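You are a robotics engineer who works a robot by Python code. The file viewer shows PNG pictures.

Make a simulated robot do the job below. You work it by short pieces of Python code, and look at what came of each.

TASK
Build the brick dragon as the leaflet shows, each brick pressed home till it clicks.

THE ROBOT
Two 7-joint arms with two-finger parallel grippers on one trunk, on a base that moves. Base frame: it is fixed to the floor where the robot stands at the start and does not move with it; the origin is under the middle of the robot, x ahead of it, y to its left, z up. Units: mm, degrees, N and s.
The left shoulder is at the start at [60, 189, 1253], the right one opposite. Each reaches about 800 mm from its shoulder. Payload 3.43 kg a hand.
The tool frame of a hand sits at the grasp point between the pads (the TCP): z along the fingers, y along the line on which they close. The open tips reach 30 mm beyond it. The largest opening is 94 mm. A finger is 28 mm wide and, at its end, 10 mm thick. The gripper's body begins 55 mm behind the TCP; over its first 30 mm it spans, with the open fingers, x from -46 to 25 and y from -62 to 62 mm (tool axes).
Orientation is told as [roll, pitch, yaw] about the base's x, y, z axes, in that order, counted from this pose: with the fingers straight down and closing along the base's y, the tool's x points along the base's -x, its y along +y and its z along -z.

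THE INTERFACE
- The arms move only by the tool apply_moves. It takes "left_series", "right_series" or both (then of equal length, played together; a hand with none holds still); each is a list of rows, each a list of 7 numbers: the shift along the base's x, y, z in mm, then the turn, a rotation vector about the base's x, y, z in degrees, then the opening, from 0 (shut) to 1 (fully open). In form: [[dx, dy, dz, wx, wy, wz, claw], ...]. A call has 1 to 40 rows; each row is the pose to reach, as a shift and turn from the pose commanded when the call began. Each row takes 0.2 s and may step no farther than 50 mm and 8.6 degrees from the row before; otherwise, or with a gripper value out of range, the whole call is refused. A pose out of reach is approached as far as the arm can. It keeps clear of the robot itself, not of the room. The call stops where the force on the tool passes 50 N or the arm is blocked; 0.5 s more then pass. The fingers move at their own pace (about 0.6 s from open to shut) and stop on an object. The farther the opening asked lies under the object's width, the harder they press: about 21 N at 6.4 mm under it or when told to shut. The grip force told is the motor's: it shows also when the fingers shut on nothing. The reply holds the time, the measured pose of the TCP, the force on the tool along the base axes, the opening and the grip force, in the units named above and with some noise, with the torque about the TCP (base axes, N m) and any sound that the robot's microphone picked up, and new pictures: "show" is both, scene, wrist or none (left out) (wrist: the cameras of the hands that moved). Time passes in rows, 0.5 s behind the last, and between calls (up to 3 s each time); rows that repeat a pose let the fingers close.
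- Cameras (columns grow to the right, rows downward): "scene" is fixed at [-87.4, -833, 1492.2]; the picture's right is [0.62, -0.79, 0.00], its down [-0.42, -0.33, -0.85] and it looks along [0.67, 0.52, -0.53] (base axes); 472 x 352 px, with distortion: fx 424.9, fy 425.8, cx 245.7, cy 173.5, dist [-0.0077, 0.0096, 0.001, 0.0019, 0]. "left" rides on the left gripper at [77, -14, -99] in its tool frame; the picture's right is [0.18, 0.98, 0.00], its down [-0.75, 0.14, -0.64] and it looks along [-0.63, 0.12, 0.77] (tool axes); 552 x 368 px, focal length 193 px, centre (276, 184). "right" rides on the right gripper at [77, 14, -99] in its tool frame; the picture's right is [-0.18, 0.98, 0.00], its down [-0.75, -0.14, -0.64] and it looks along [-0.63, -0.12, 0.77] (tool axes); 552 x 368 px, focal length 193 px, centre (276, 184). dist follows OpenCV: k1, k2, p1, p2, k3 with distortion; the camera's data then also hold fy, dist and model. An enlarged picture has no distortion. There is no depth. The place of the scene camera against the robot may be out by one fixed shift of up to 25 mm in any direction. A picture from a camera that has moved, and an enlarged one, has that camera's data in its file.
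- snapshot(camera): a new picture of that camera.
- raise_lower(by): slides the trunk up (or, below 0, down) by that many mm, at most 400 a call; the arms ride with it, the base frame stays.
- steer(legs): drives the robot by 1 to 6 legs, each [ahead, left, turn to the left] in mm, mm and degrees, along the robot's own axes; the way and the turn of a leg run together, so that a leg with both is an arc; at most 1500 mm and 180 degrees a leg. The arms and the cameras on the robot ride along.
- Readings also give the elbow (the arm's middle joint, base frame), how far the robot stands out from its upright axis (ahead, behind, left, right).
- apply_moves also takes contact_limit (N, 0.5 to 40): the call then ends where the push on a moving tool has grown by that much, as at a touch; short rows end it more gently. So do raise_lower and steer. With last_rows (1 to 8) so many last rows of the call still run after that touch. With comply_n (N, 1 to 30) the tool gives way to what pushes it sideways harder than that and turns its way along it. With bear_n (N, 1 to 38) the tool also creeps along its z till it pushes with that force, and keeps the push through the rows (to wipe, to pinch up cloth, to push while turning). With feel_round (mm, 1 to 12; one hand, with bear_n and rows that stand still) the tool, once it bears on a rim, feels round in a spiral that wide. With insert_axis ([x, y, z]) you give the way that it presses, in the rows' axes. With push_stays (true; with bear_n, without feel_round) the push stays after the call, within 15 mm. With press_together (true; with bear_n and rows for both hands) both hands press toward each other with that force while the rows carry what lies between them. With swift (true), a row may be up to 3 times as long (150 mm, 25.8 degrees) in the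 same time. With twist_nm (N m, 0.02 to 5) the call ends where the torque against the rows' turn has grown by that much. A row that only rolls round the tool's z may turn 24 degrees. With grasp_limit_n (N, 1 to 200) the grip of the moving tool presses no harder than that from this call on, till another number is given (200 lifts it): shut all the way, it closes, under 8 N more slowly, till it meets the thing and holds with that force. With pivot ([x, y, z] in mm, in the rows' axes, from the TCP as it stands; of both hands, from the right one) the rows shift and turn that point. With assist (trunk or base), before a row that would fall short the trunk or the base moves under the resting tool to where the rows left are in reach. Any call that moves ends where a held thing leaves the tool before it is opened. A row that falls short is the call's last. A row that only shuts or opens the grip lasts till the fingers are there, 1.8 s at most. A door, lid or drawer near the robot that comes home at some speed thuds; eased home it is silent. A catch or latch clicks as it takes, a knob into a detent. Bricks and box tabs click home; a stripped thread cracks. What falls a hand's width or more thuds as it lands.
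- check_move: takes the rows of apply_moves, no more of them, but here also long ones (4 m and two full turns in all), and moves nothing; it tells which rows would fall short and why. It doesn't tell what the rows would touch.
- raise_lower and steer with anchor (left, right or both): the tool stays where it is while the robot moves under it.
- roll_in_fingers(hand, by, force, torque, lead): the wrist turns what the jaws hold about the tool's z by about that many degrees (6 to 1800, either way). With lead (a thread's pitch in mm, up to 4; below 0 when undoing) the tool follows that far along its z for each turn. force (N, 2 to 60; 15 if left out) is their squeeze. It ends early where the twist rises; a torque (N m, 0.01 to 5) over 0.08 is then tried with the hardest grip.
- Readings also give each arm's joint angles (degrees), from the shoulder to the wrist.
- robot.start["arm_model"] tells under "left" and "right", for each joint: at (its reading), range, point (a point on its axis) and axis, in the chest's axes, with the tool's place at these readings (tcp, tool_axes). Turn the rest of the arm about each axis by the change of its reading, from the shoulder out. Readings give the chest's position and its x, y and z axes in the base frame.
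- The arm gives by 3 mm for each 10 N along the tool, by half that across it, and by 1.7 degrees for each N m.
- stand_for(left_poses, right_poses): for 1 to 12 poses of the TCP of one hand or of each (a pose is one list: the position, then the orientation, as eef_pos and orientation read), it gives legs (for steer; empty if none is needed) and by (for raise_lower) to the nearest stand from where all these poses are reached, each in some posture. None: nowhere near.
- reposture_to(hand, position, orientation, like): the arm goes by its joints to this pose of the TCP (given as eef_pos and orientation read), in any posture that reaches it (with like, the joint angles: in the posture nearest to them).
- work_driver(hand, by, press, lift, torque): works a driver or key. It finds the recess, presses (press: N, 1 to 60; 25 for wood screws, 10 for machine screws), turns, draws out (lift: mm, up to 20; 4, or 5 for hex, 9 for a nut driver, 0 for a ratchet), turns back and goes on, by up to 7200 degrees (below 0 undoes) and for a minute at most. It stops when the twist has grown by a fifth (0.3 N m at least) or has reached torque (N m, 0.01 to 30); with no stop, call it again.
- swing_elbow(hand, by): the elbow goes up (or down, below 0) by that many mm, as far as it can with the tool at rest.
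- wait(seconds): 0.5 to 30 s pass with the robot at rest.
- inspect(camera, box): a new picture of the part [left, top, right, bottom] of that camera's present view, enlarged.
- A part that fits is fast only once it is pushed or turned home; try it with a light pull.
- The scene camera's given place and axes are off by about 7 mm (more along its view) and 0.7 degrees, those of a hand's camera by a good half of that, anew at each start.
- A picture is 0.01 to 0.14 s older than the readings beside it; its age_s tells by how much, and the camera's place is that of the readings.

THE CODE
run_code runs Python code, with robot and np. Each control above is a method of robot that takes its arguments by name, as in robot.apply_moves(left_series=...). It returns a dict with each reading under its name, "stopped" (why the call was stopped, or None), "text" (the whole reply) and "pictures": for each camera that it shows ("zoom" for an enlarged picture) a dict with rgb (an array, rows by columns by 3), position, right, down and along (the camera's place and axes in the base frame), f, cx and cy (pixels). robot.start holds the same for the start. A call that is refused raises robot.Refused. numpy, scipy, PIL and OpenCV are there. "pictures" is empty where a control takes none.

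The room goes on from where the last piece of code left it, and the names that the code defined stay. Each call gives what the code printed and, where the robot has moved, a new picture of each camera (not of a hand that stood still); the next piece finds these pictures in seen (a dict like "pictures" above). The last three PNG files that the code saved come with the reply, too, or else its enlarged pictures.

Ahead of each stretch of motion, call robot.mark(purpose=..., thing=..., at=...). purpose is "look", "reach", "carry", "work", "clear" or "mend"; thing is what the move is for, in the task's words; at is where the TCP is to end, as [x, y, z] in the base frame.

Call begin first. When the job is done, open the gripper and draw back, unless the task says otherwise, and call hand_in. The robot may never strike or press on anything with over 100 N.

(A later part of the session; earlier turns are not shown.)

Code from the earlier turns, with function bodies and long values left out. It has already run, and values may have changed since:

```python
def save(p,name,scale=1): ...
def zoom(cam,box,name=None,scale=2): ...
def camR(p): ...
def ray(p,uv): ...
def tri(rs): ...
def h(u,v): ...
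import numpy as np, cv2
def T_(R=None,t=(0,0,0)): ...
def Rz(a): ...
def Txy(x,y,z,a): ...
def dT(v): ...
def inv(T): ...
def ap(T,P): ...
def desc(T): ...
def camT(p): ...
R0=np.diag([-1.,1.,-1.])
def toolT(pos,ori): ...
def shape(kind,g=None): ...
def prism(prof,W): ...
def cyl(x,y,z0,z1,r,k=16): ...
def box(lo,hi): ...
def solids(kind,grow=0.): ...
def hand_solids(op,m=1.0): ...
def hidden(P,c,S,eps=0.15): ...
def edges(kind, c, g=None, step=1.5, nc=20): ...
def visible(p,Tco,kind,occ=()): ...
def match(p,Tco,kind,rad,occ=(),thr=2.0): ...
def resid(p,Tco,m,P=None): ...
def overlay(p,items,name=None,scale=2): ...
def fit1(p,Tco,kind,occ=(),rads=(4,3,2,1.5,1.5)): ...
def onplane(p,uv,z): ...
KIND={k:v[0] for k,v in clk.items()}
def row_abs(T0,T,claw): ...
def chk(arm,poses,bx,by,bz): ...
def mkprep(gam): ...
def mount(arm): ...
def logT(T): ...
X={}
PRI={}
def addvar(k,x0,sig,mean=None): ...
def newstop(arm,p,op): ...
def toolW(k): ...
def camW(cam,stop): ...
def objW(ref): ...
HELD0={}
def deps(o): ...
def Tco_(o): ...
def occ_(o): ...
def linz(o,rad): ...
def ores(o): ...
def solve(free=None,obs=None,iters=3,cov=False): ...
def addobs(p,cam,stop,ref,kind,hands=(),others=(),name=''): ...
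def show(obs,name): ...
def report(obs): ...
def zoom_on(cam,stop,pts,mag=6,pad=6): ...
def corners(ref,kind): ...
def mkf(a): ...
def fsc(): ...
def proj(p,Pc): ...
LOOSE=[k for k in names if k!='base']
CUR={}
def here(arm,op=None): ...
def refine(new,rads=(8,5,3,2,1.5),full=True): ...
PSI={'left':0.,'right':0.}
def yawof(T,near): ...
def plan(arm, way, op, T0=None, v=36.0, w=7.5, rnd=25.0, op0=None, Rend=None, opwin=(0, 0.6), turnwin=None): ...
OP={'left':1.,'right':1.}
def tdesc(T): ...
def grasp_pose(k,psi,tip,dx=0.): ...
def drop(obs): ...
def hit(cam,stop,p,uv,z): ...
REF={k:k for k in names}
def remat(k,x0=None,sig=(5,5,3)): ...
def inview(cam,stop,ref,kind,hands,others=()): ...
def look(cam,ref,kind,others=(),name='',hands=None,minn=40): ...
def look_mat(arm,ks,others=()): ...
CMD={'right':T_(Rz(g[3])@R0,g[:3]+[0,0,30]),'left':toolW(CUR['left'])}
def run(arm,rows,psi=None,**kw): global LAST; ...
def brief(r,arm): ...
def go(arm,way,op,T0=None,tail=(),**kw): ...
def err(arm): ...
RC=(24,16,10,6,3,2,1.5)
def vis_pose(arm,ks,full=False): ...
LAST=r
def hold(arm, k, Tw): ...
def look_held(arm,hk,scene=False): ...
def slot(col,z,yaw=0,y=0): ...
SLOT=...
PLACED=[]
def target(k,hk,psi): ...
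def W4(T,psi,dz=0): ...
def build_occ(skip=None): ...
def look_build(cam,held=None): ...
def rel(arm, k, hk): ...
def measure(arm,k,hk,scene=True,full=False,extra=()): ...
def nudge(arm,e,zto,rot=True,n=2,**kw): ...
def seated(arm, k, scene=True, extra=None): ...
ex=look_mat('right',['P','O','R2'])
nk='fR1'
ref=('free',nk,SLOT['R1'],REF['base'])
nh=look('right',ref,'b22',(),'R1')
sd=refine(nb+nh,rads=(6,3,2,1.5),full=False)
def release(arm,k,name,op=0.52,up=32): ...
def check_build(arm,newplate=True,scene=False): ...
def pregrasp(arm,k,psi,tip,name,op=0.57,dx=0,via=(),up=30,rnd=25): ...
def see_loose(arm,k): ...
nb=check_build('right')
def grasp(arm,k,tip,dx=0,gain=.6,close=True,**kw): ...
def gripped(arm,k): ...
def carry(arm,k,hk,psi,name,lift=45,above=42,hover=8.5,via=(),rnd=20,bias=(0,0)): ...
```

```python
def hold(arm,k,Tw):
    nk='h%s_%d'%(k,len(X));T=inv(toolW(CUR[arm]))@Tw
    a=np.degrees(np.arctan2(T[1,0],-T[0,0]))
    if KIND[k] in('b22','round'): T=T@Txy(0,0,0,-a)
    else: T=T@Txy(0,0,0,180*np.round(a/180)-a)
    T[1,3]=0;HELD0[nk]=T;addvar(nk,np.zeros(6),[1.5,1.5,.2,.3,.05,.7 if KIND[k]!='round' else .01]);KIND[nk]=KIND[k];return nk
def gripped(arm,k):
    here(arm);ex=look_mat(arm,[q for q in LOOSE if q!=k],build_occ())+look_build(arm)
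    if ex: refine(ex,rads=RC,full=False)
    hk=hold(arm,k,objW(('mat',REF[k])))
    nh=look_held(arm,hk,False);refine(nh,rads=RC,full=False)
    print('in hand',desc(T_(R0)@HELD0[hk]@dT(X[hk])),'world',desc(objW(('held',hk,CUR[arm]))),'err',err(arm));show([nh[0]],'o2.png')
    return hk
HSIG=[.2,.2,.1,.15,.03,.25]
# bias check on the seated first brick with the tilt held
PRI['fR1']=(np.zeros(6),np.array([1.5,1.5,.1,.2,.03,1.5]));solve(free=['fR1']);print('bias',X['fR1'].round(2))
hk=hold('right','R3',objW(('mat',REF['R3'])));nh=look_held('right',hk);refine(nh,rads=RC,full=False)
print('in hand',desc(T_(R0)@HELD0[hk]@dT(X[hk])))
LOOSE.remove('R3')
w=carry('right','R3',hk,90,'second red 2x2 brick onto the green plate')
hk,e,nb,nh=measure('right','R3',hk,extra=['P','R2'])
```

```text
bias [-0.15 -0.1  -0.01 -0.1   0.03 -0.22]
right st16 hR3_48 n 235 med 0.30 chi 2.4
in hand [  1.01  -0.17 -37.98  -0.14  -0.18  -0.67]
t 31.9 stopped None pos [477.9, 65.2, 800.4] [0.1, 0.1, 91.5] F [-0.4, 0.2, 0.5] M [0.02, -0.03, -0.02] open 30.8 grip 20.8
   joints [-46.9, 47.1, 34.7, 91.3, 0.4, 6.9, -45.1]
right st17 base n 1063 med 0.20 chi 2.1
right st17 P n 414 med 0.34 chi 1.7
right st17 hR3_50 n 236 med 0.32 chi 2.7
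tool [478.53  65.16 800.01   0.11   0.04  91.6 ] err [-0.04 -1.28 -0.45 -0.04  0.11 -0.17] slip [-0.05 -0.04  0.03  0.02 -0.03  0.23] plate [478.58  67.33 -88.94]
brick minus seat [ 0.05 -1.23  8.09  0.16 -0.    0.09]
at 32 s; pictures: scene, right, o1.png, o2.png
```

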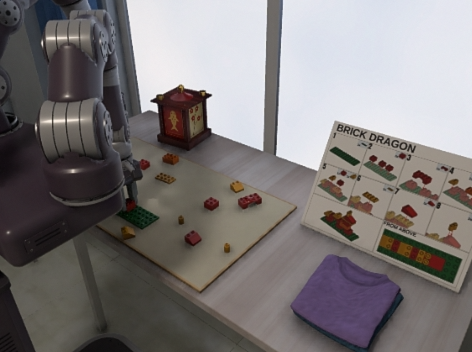

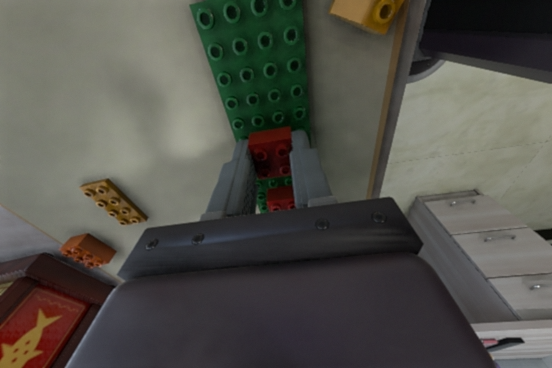

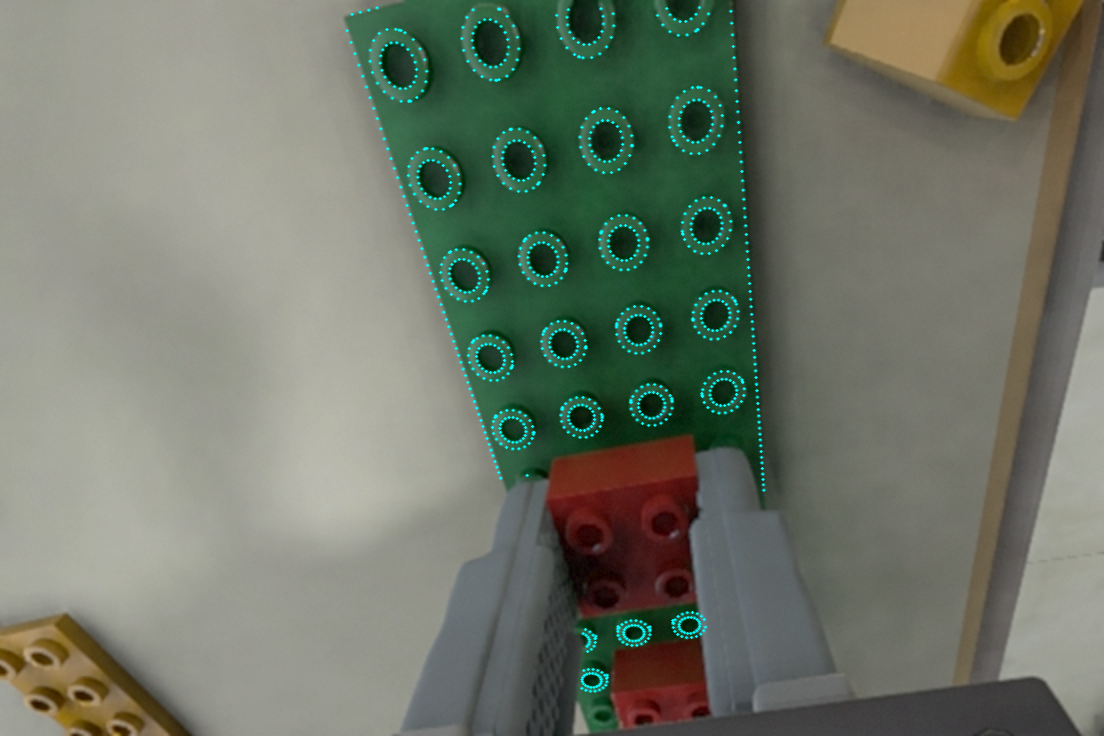

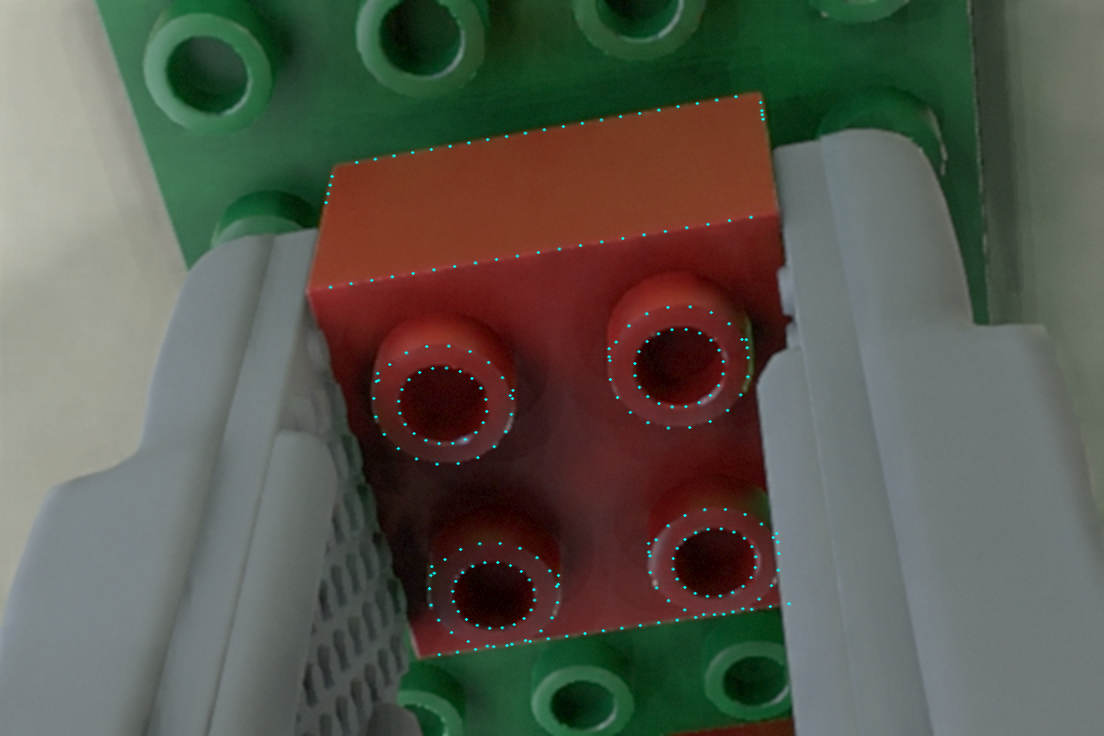

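```python
BIAS=np.array([-.1,.15,0,0,0,-.2])
def nudge(arm,e,zto,gain=1.,tilt=False,**kw):
    e=e-BIAS;d=np.r_[-e[0]*gain,-e[1]*gain,zto-e[2],0,0,-e[5]*gain]
    if tilt: d[3:5]=-e[3:5];d[:3]-=np.cross(np.radians(d[3:]),[0,0,-36])
    print('nudge',d.round(2))
    return run(arm,[[float(x) for x in d*f]+[OP[arm]] for f in (.6,.9,1)],**kw)
nudge('right',e,5.2,gain=.9)
hk,e,nb,nh=measure('right','R3',hk)
```

```text
nudge [-0.14  1.24 -2.89  0.    0.   -0.26]
t 32.6 stopped None pos [478.7, 69.0, 798.5] [0.1, 0.1, 91.5] F [1.0, -0.2, 0.2] M [0.03, 0.02, -0.01] open 30.8 grip 20.3
right st18 base n 1018 med 0.20 chi 1.4
right st18 hR3_52 n 233 med 0.31 chi 2.8
tool [477.89  67.67 797.98   0.03  -0.09  91.7 ] err [-0.54 -0.01  0.41  0.08  0.03  0.19] slip [-0.01  0.01  0.03  0.03 -0.03  0.04] plate [478.58  67.33 -88.94]
brick minus seat [-0.54  1.36  6.09  0.32 -0.06  0.23]
at 33 s; pictures: scene, o1.png, o2.png
```

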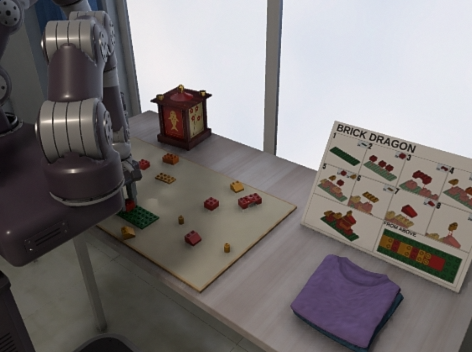

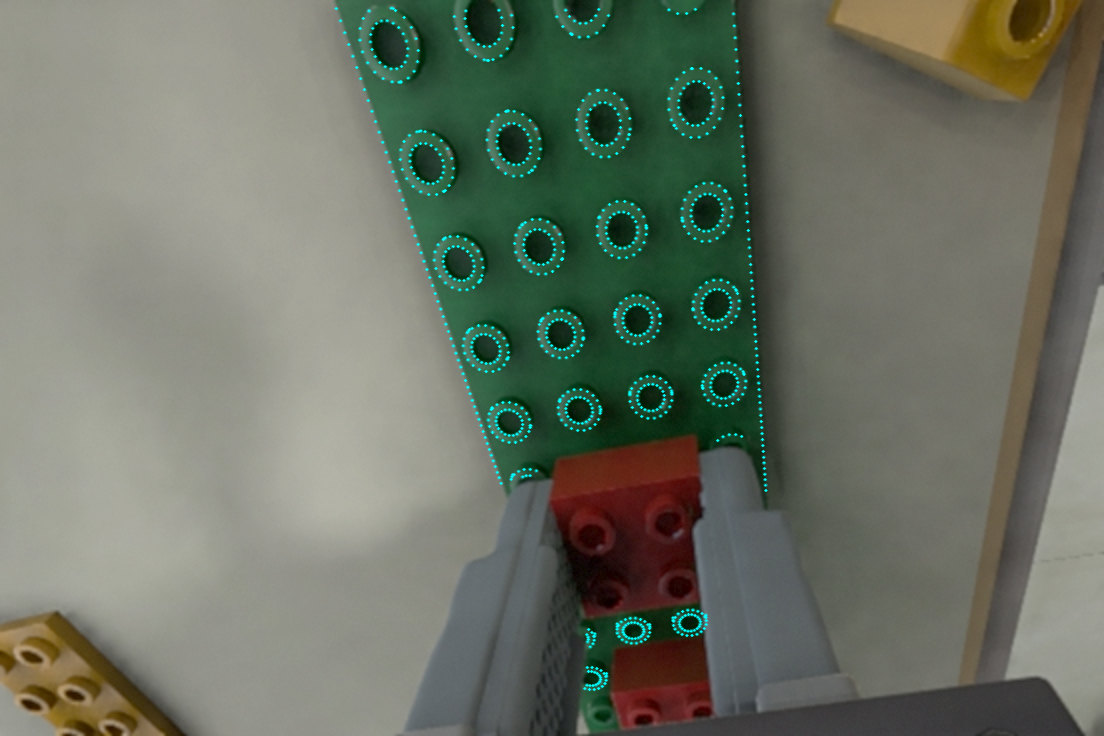

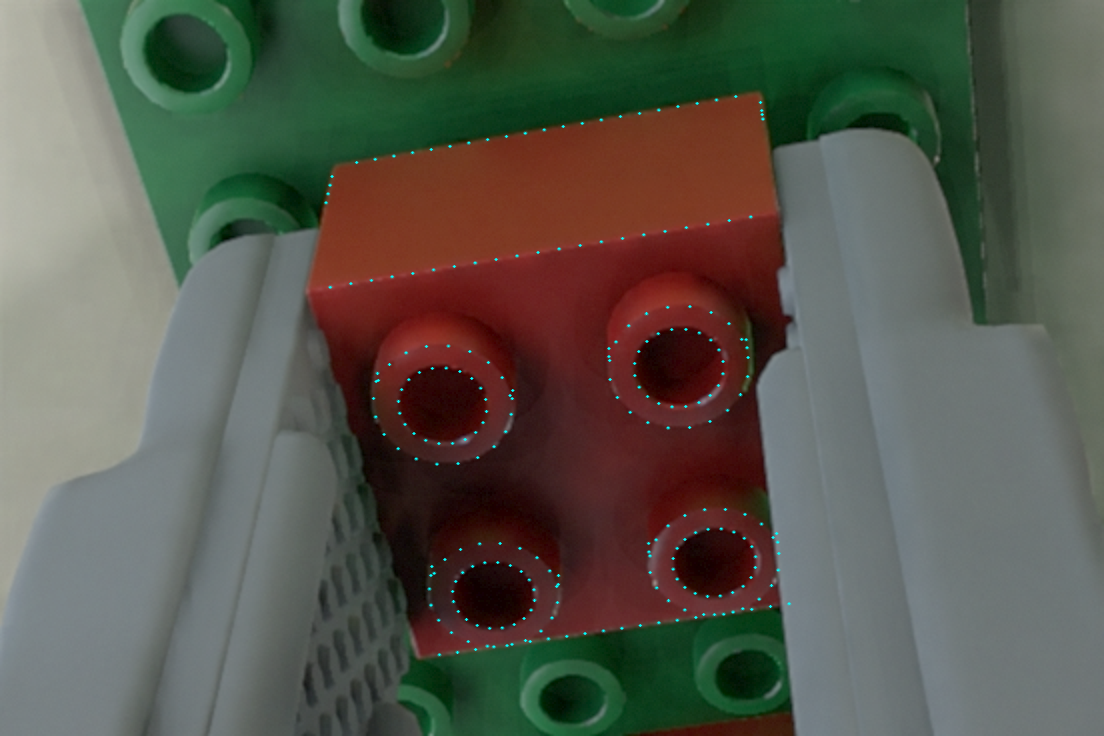

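```python
def touch(arm,e,gain=.55,zto=2.8):
    e=e-BIAS;d=np.r_[-e[0]*gain,-e[1]*gain,zto-e[2],0,0,-e[5]*gain];print('touch',d.round(2))
    rows=[[float(x) for x in np.r_[d[0]*a,d[1]*a,d[2]*b,0,0,d[5]*a]]+[OP[arm]] for a,b in ((1,.25),(1,.6),(1,1))]
    return run(arm,rows,contact_limit=6)
def press(arm,F=28,fr=2):
    return run(arm,[[0,0,0,0,0,0,OP[arm]]]*2,bear_n=F,feel_round=fr)
def seated(arm,k):
    old=X[REF['base']].copy();here(arm)
    ex=look_mat(arm,[q for q in LOOSE if q!=k],build_occ())
    if ex: refine(ex,rads=RC,full=False)
    remat('base',sig=(5,5,2))
    nk='f%s_%d'%(k,len(X));addvar(nk,np.zeros(6),[1.5,1.5,1.5,.5,.5,1.5 if KIND[k]!='round' else .01]);KIND[nk]=KIND[k]
    ref=('free',nk,SLOT[k],REF['base']);oth=[(ref,KIND[k])]
    nb=look(arm,('mat',REF['base']),'base',build_occ()+oth,'base')
    for q in PLACED: nb+=look(arm,('on',REF['base'],SLOT[q]),KIND[q],build_occ(q)+oth,'on'+q,minn=60)
    refine(nb,rads=(32,)+RC,full=False)
    nh=look(arm,ref,KIND[k],build_occ(),k);sd=refine(nb+nh,rads=(10,6,3,2,1.5),full=False)
    print('plate',X[REF['base']].round(2),'slid',(X[REF['base']]-old).round(2),'brick vs slot',X[nk].round(2),'tool',tdesc(toolW(CUR[arm])))
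    show([nb[0]],'o1.png');show([nh[0]],'o2.png');return nb,nh
robot.mark(purpose='work',thing='press the second red 2x2 brick home',at=[float(x) for x in w[:3]])
touch('right',e)
hk,e,nb,nh=measure('right','R3',hk)
r=press('right')
nb,nh=seated('right','R3')
```

```text
touch [ 0.24 -0.66 -3.29  0.    0.   -0.24]
t 33.6 stopped None pos [479.0, 65.7, 796.3] [0.2, 0.1, 91.1] F [0.9, -1.4, 4.2] M [-0.05, -0.02, 0.02] open 30.8 grip 21.2
right st19 base n 1009 med 0.19 chi 2.3
right st19 hR3_54 n 230 med 0.30 chi 2.7
tool [478.5   66.82 795.11   0.18   0.05  91.27] err [-0.18 -0.2   0.83 -0.06  0.18  0.  ] slip [-0.    0.01  0.01  0.03 -0.03  0.05] plate [478.58  67.33 -88.94]
brick minus seat [-0.04  0.41  3.23  0.2   0.13 -0.15]
t 45.8 stopped stopped in row 2 (right hand): it sank and bears again, or is held from two sides; the commanded pose is now the measured one pos [480.2, 67.0, 792.4] [0.3, -0.1, 90.8] F [1.7, -0.4, 1.2] M [-0.03, 0.03, 0.02] open 30.7 grip 20.2
   >> left_mean force: [-0.03, -0.03, 0.04]
   >> right_mean force: [-0.19, -0.29, 8.17]
   >> the right tool went since the first touch: [1.7, 1.2, -3.3]
   >> heard: click
   >> stopped in row 2 (right hand): it sank and bears again, or is held from two sides; the commanded pose is now the measured one
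right st20 SA n 91 med 0.39 chi 3.1
right st20 O n 185 med 0.47 chi 4.7
right st20 P n 375 med 0.45 chi 2.7
right st20 base n 1002 med 0.19 chi 1.2
right st20 base n 999 med 0.19 chi 1.3
right st20 R3 n 227 med 0.23 chi 0.2
plate [479.86  67.79 -89.49] slid [ 1.28  0.46 -0.54] brick vs slot [-0.33 -0.1   0.08 -0.09  0.45  0.2 ] tool [479.84  67.26 791.46   0.43  -0.17  90.84]
at 46 s; pictures: scene, right, o1.png, o2.png
```

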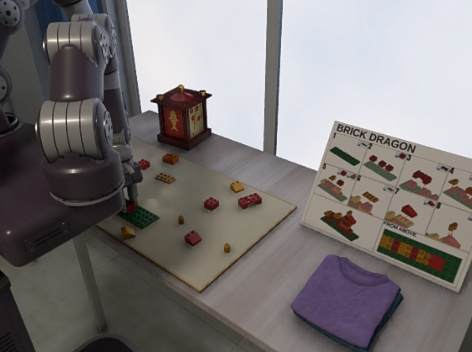

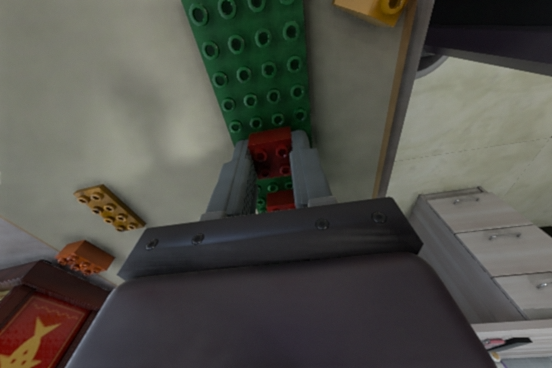

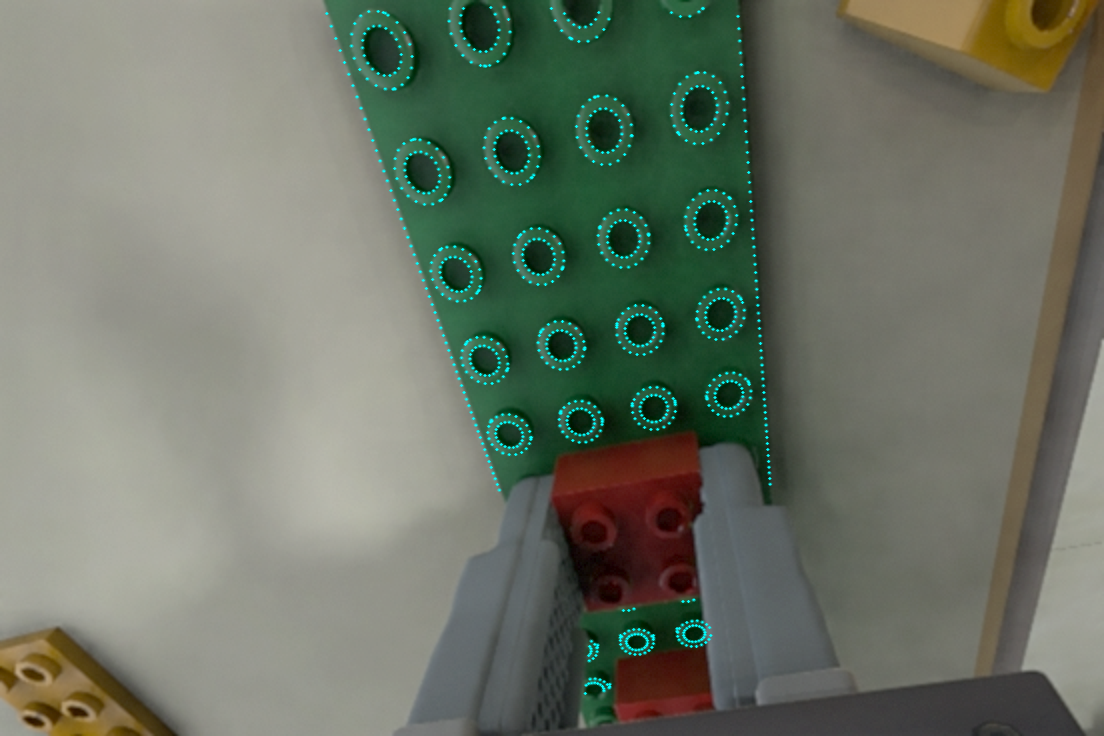

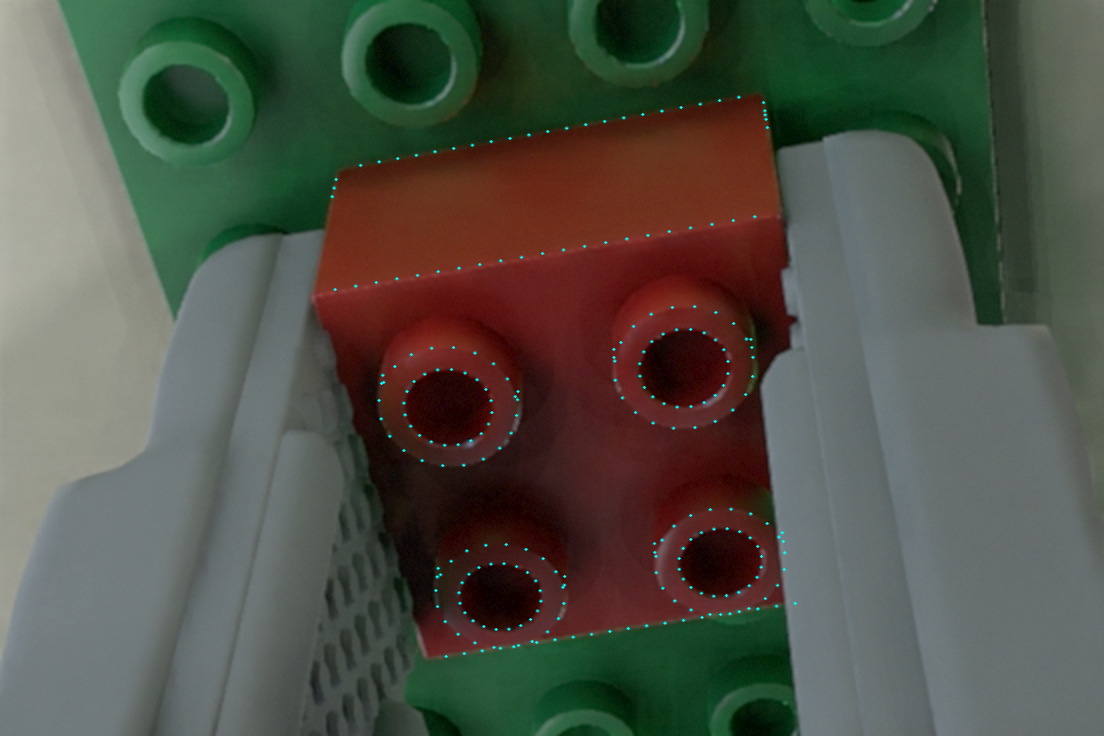

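```python
PLACED.append('R3');CMD['right']=toolW(CUR['right'])
release('right','R3','second red 2x2 brick')
nb=check_build('right');show([nb[-1]],'o2.png')
new=pregrasp('right','R4',90,7.5,'third red 2x2 brick')
```

```text
t 47.3 stopped None pos [480.8, 68.9, 823.2] [0.0, -0.4, 91.0] F [-0.8, -0.7, -0.9] M [-0.02, -0.03, 0.0] open 48.4 grip 0.0
right st21 SA n 92 med 0.35 chi 2.2
right st21 O n 191 med 0.40 chi 4.1
right st21 P n 501 med 0.33 chi 2.8
right st21 base n 1490 med 0.22 chi 4.3
right st21 onR1 n 203 med 0.33 chi 3.8
right st21 onR3 n 289 med 0.32 chi 5.6
plate [479.5   67.89 -89.39] err [-0.01  1.1  -1.    0.24 -0.49  0.06]
10 rows
t 49.7 stopped None pos [646.9, -105.3, 815.6] [-0.1, -0.3, 90.3] F [-0.6, 0.2, 0.1] M [0.01, -0.01, 0.01] open 53.7 grip 0.0
   joints [-11.5, 52.3, 27.7, 80.4, 0.8, 19.5, -79.6] chest [183.7, 0.9, 1175.7]
right st22 R4 n 326 med 0.39 chi 5.7
right st22 SA n 227 med 0.45 chi 4.0
right st22 SB n 255 med 0.47 chi 5.4
right st22 A n 525 med 0.43 chi 5.1
right st22 H1 n 135 med 0.63 chi 4.9
right st22 X1 n 136 med 0.37 chi 5.6
moved [-0.15  0.05 -0.07] tool [ 647.52 -106.25  815.51    0.04   -0.36   90.4 ] err [ 0.36 -0.89  0.44  0.36  0.05  0.14]
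at 50 s; pictures: scene, right, o2.png, o1.png
```

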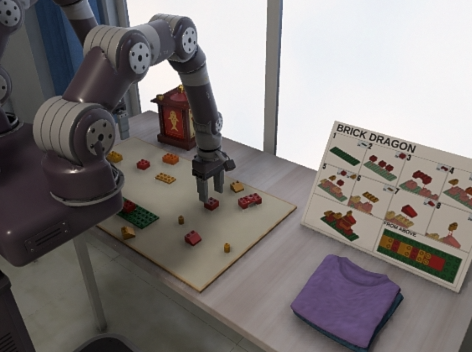

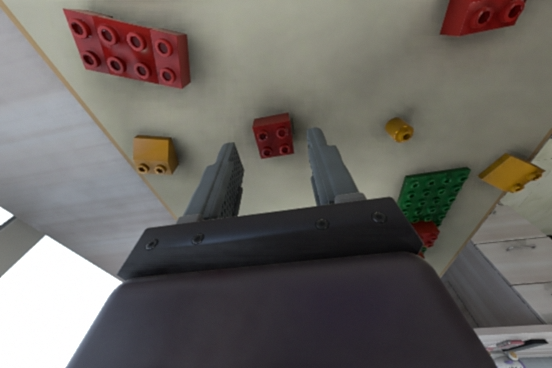

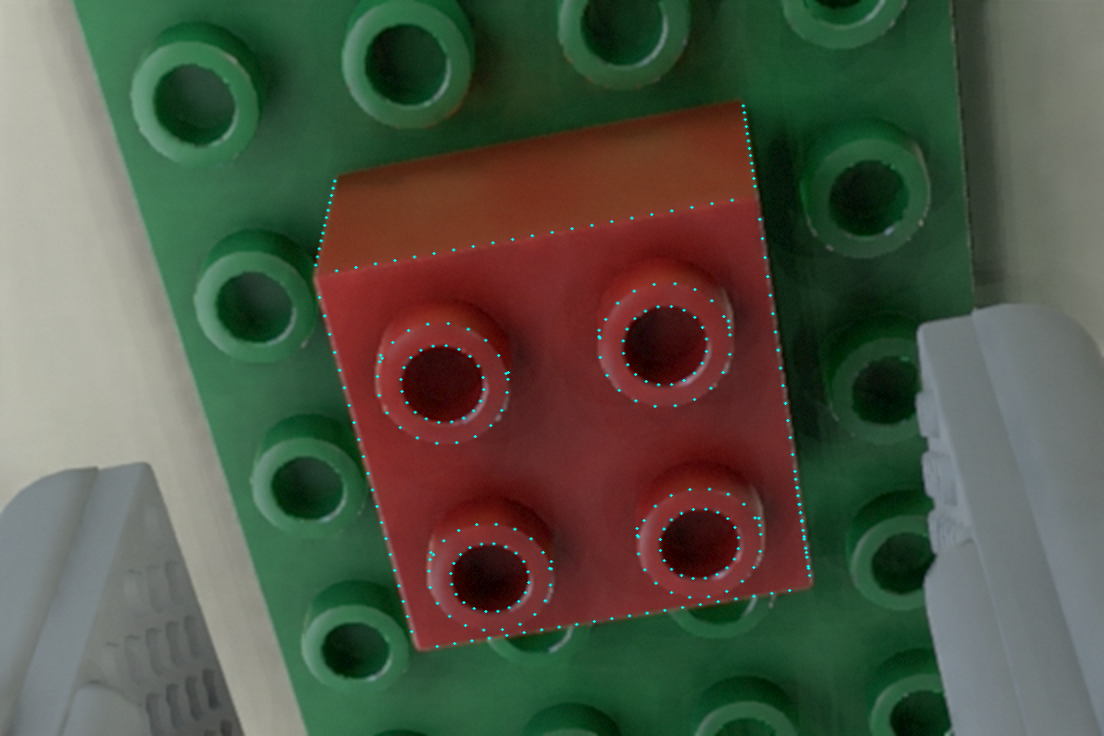

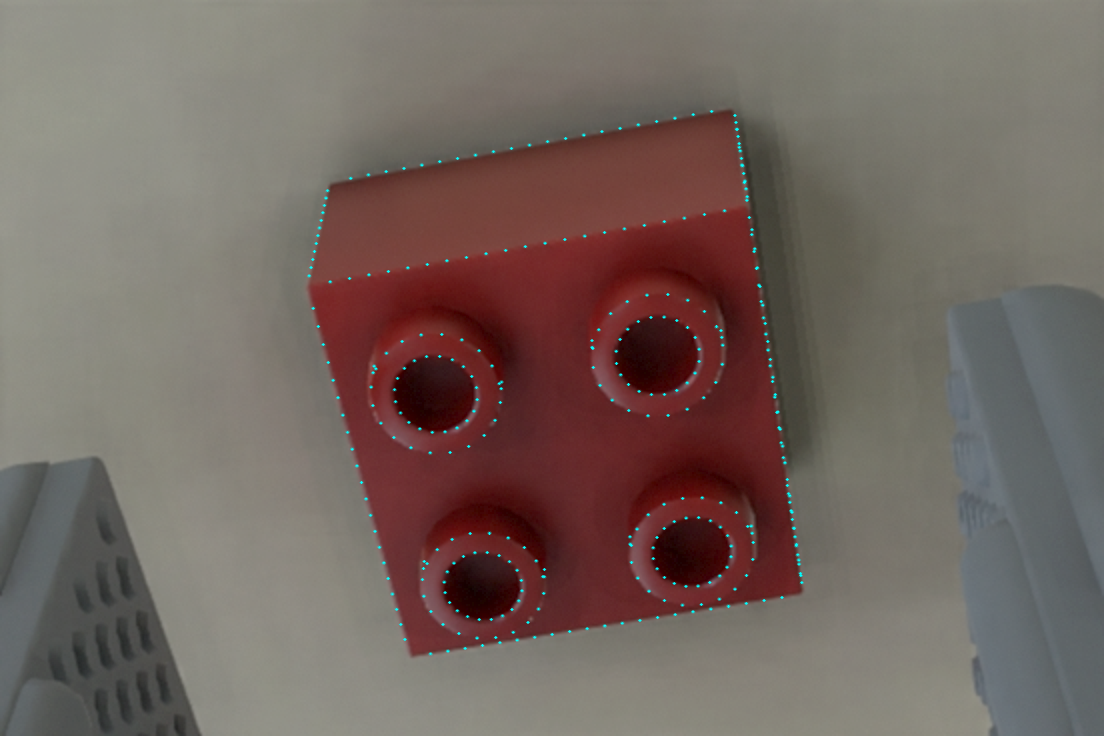

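```python
hk=grasp('right','R4',7.5,gain=.3)
assert 29<LAST['right_opening']<32.5
LOOSE.remove('R4')
w=carry('right','R4',hk,90,'third red 2x2 brick onto the green plate',hover=7.2)
hk,e,nb,nh=measure('right','R4',hk,extra=['SA','H1','P'])
```

```text
t 51.6 stopped None pos [646.6, -105.3, 785.1] [0.1, -0.1, 90.5] F [-0.5, -0.1, -0.3] M [0.01, 0.01, -0.03] open 30.5 grip 20.7
right st23 SA n 107 med 0.36 chi 4.7
right st23 SB n 236 med 0.42 chi 5.6
right st23 A n 518 med 0.47 chi 4.1
right st23 H1 n 127 med 0.51 chi 3.8
right st23 X1 n 83 med 0.18 chi 1.7
right st23 base n 141 med 0.51 chi 5.7
right st23 hR4_63 n 230 med 0.30 chi 2.7
in hand [  0.71  -0.18 -36.26  -0.13   0.17  -0.09] world [ 647.97 -105.54  747.84    0.03   -0.07   90.29] err [ 1.   -1.36 -0.97  0.24  0.17  0.19]
t 54.4 stopped None pos [480.4, 17.5, 797.5] [0.0, -0.3, 90.7] F [0.8, -0.4, -0.4] M [-0.04, 0.02, 0.01] open 30.4 grip 21.3
   joints [-40.8, 42.7, 41.7, 93.6, 6.8, 1.7, -56.7]
right st24 base n 516 med 0.26 chi 5.4
right st24 onR3 n 97 med 0.33 chi 2.0
right st24 SA n 226 med 0.23 chi 2.8
right st24 P n 59 med 0.49 chi 3.7
right st24 hR4_65 n 227 med 0.39 chi 2.5
tool [479.9   18.   796.62  -0.1   -0.12  90.78] err [-0.05 -1.05 -0.81  0.12 -0.1   0.06] slip [-0.03 -0.04  0.12 -0.01 -0.02  0.06] plate [479.51  67.85 -89.38]
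brick minus seat [ 0.14 -1.09  6.51 -0.03 -0.25  0.13]
at 54 s; pictures: scene, right, o1.png, o2.png
```

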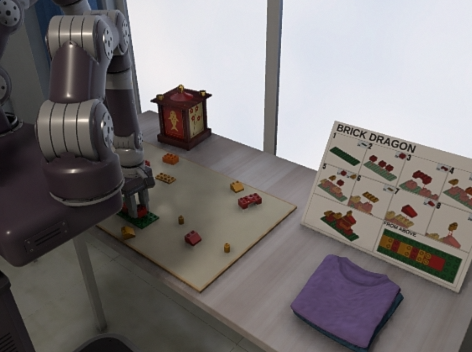

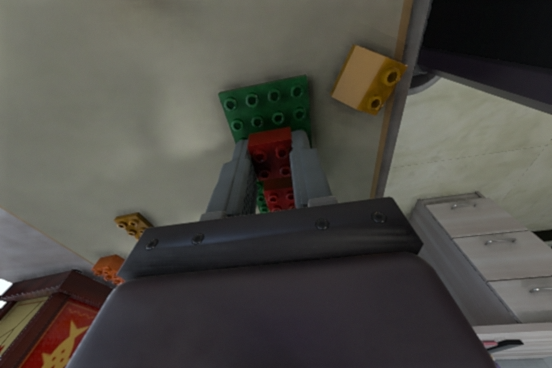

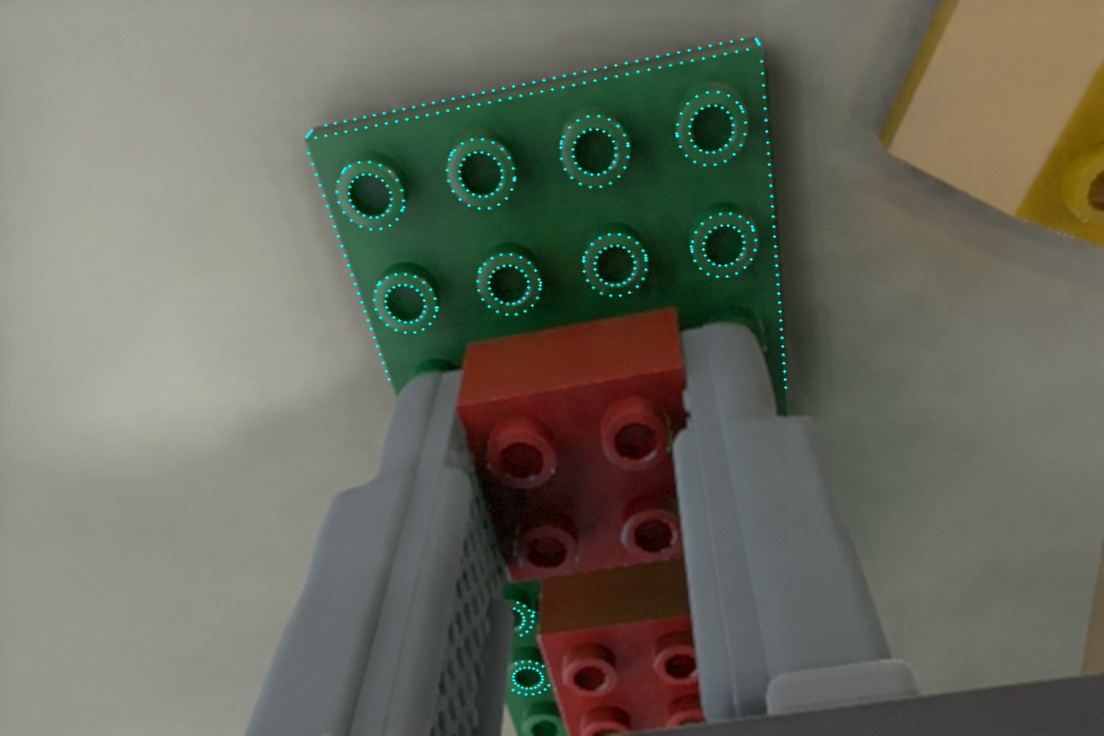

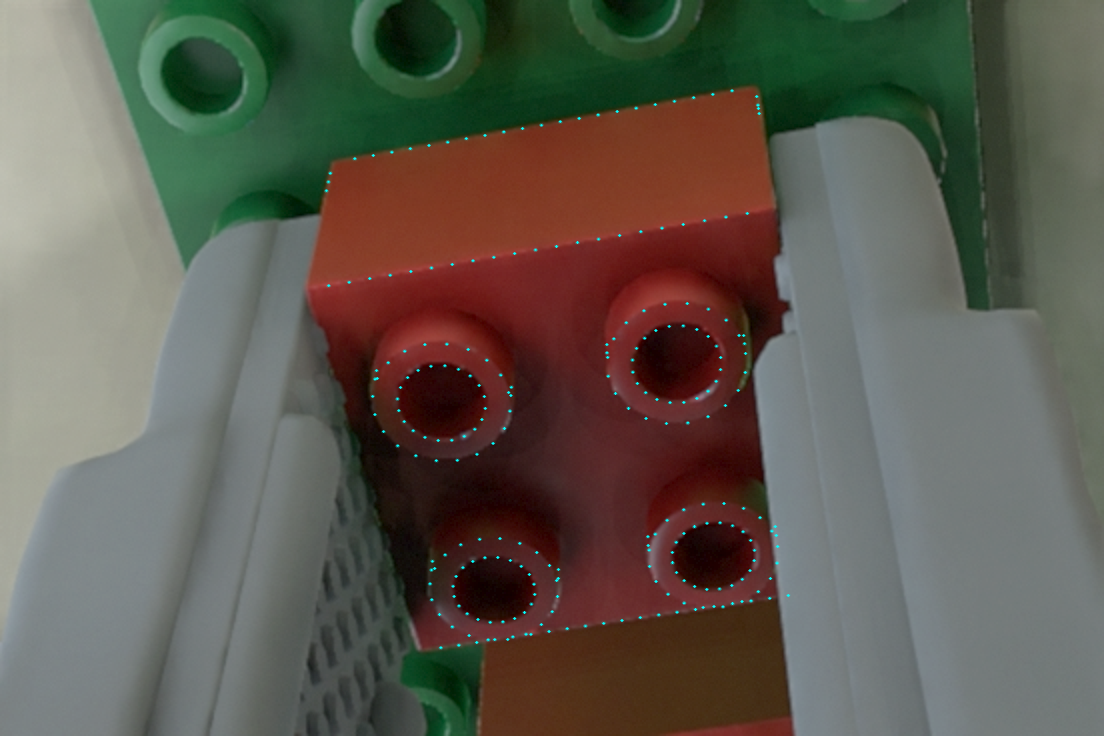

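```python
robot.mark(purpose='work',thing='press the third red 2x2 brick home',at=[float(x) for x in w[:3]])
touch('right',e,gain=.5)
hk,e,nb,nh=measure('right','R4',hk)
```

```text
touch [-0.12  0.62 -3.71  0.    0.   -0.16]
t 55.4 stopped None pos [480.0, 20.3, 794.2] [0.0, -0.3, 90.7] F [-0.1, -1.3, 0.8] M [-0.02, 0.0, 0.01] open 30.4 grip 21.0
right st25 base n 502 med 0.16 chi 3.5
right st25 onR3 n 82 med 0.34 chi 2.1
right st25 hR4_67 n 225 med 0.39 chi 1.5
tool [479.83  19.53 793.2   -0.04  -0.15  90.79] err [-0.   -0.13 -0.51  0.15 -0.04  0.24] slip [-0.01  0.01  0.05  0.01 -0.01  0.01] plate [479.51  67.85 -89.38]
brick minus seat [ 0.03  0.44  3.14  0.01 -0.17  0.16]
at 55 s; pictures: scene, right, o1.png, o2.png
```

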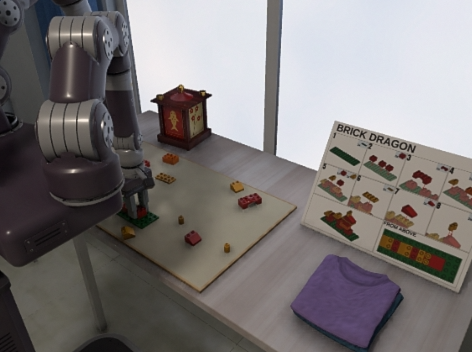

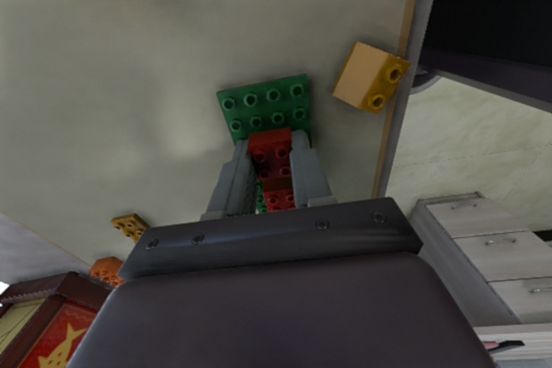

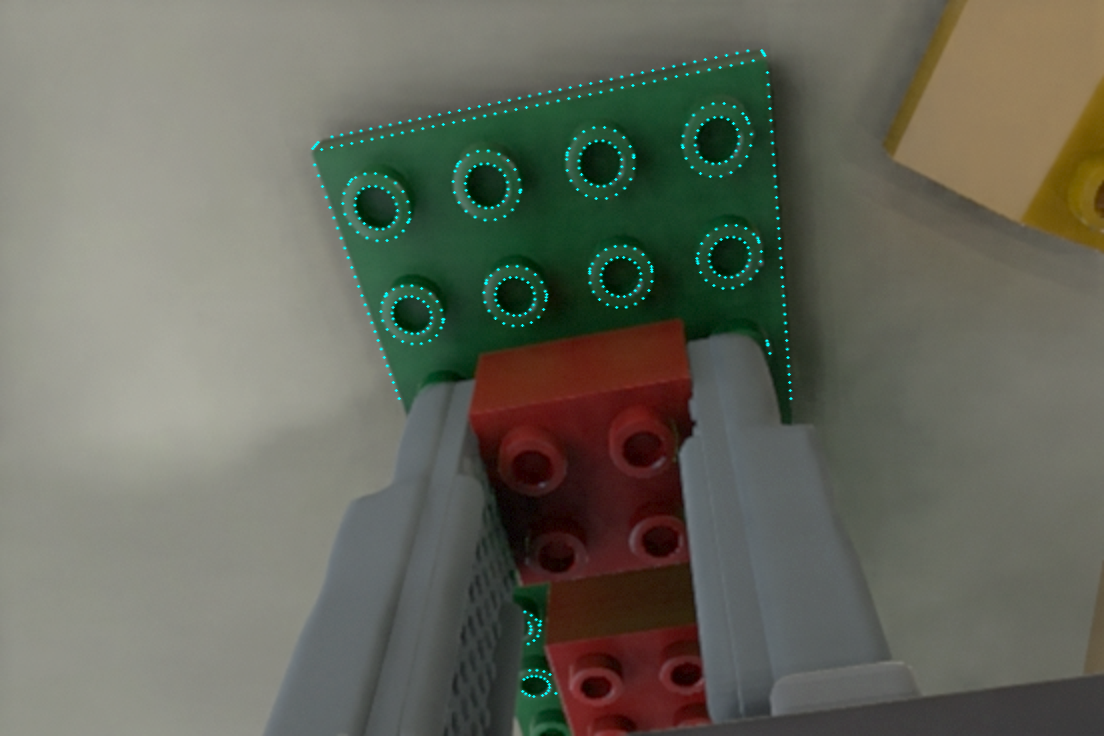

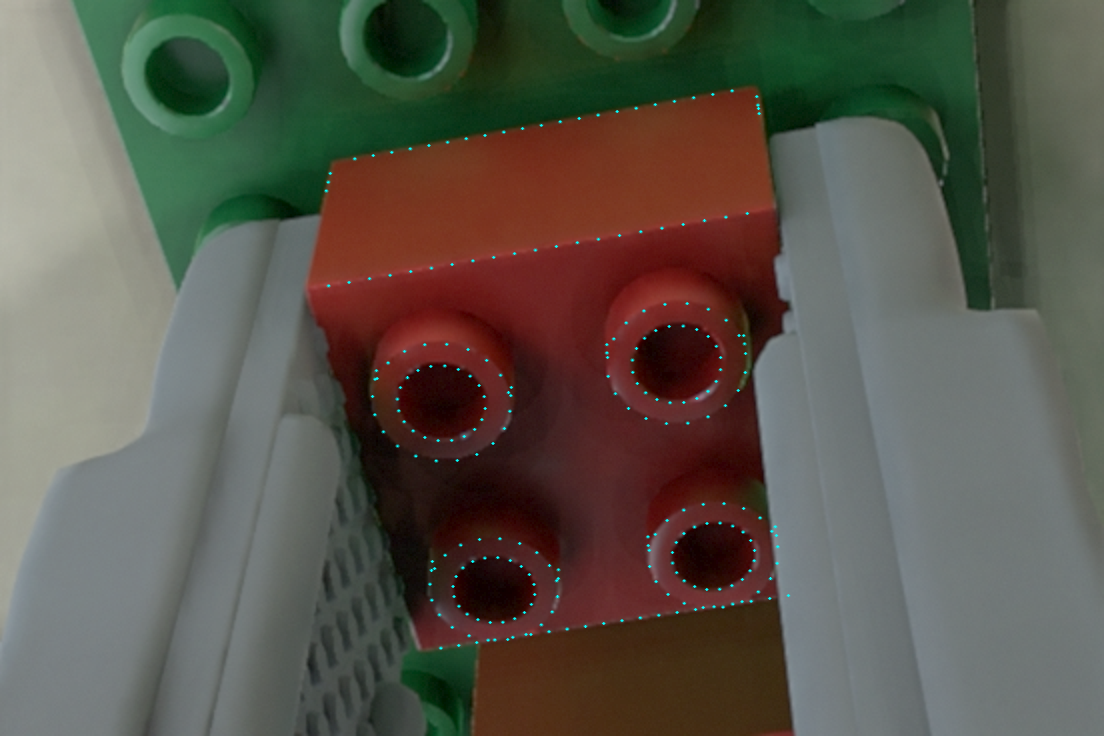

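```python
def push(arm,F=26,n=6):
    return run(arm,[[0,0,0,0,0,0,OP[arm]]]*n,bear_n=F)
r=push('right')
nb,nh=seated('right','R4')
```

```text
t 56.8 stopped None pos [479.5, 20.2, 789.3] [0.0, -0.2, 90.7] F [-0.9, -1.4, 23.6] M [-0.22, 0.06, 0.01] open 30.4 grip 21.0
   >> left_mean force: [-0.05, -0.28, 0.02]
   >> right_mean force: [-0.27, -1.55, 19.62]
   >> heard: click
right st26 SA n 225 med 0.27 chi 2.8
right st26 P n 50 med 0.45 chi 3.3
right st26 base n 494 med 0.16 chi 3.0
right st26 onR3 n 65 med 0.26 chi 3.1
right st26 base n 494 med 0.17 chi 3.0
right st26 onR3 n 65 med 0.27 chi 3.0
right st26 R4 n 233 med 0.20 chi 0.2
plate [479.55  68.59 -89.39] slid [ 0.03  0.74 -0.01] brick vs slot [-0.28  0.   -0.1   0.06  0.4   0.04] tool [479.86  20.3  789.67  -0.1   -0.    90.76]
at 57 s; pictures: scene, right, o1.png, o2.png
```

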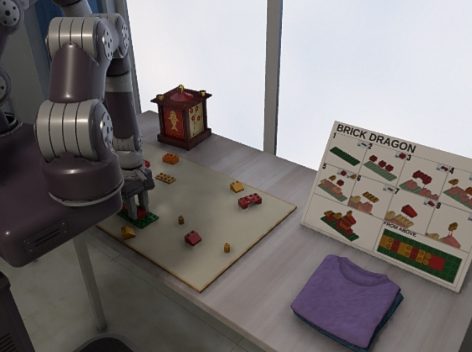

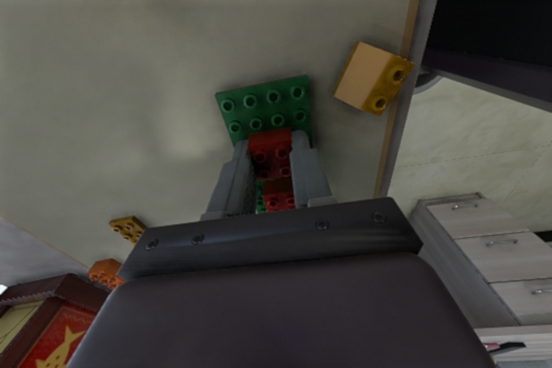

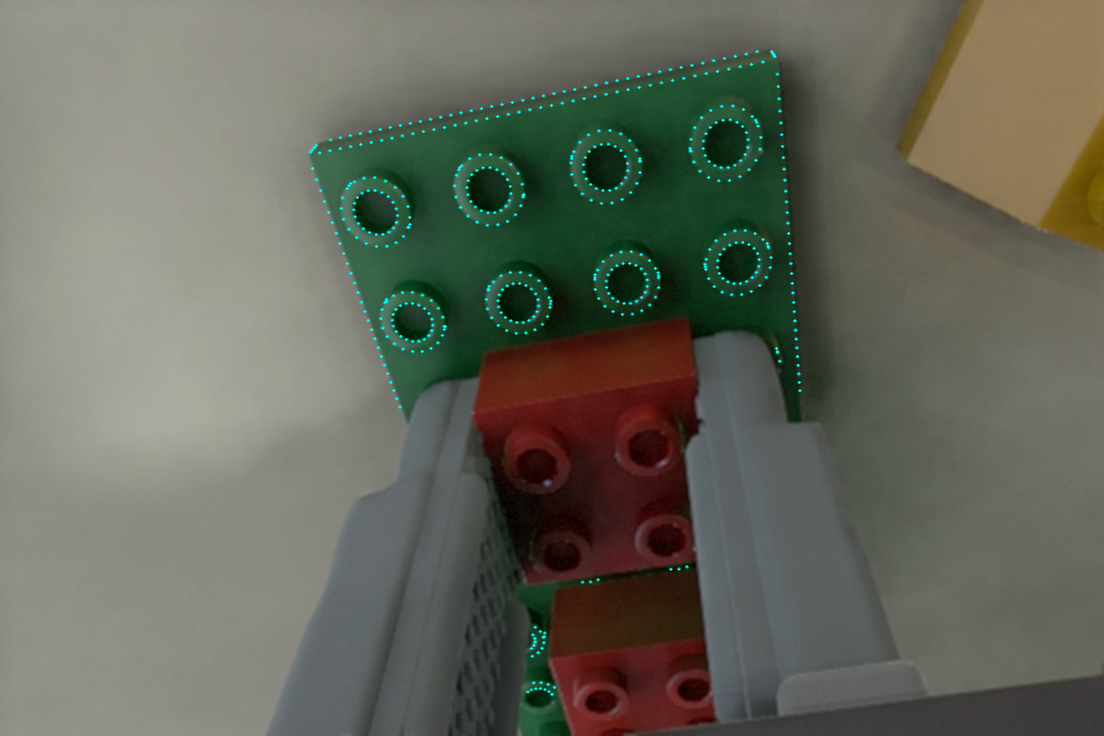

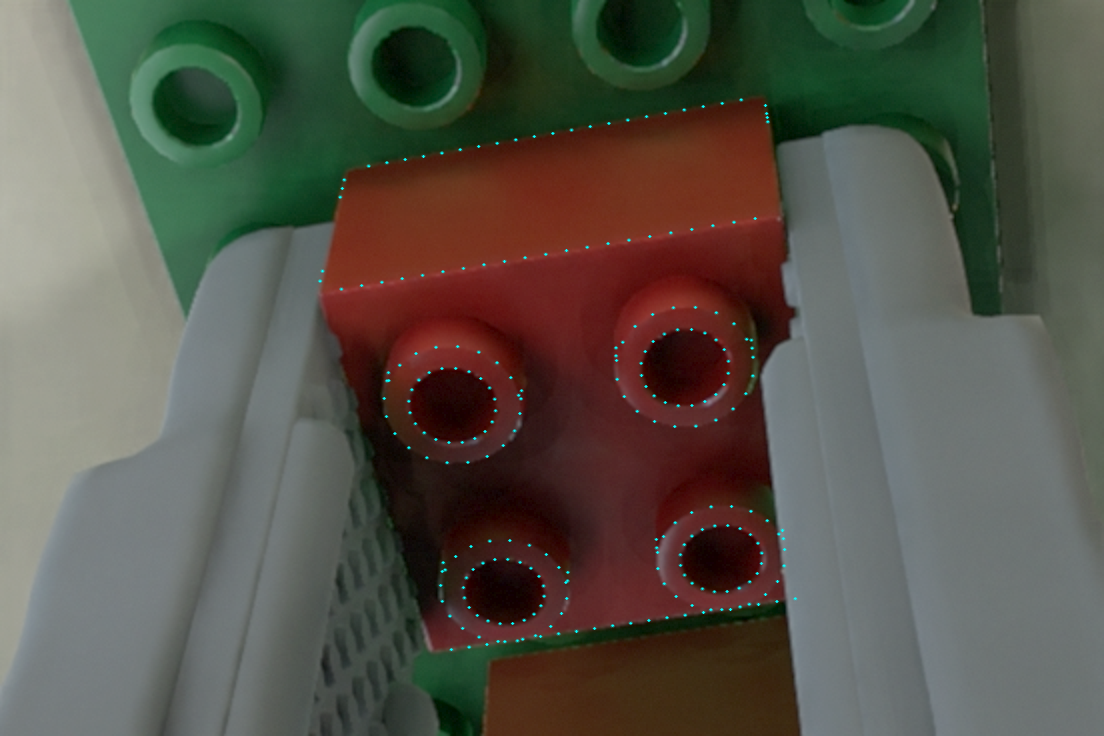

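```python
PLACED.append('R4');CMD['right'][2,3]=toolW(CUR['right'])[2,3]
release('right','R4','third red 2x2 brick')
nb=check_build('right');show([nb[-1]],'o2.png')
new=pregrasp('right','A',158,4.5,'red arch brick',up=33)
```

```text
t 59.3 stopped None pos [480.6, 21.9, 815.0] [0.0, -0.3, 90.7] F [0.3, -0.3, -0.1] M [0.01, 0.0, -0.03] open 48.6 grip 0.2
right st27 SA n 226 med 0.26 chi 2.6
right st27 P n 190 med 0.37 chi 2.5
right st27 base n 901 med 0.18 chi 4.3
right st27 onR3 n 286 med 0.40 chi 3.6
right st27 onR4 n 291 med 0.38 chi 6.6
plate [479.75  68.78 -89.46] err [ 0.32  1.37 -7.9   0.16 -0.11  0.19]
13 rows
t 63.0 stopped None pos [730.1, -185.6, 806.7] [-0.2, -0.2, 158.3] F [-0.2, -0.2, -0.5] M [0.01, -0.01, -0.02] open 52.6 grip 0.1
   joints [-0.2, 64.8, 21.7, 58.9, 0.6, 34.5, -158.6] chest [183.5, 0.1, 1174.0]
right st28 A n 542 med 0.30 chi 2.4
right st28 O n 445 med 0.30 chi 2.2
right st28 SB n 250 med 0.26 chi 2.8
moved [ 0.14 -0.08 -0.03] tool [ 730.27 -186.79  806.65   -0.29   -0.14  158.33] err [ 1.16 -1.7  -8.42  0.32  0.02  0.  ]
at 63 s; pictures: scene, right, o2.png, o1.png
```

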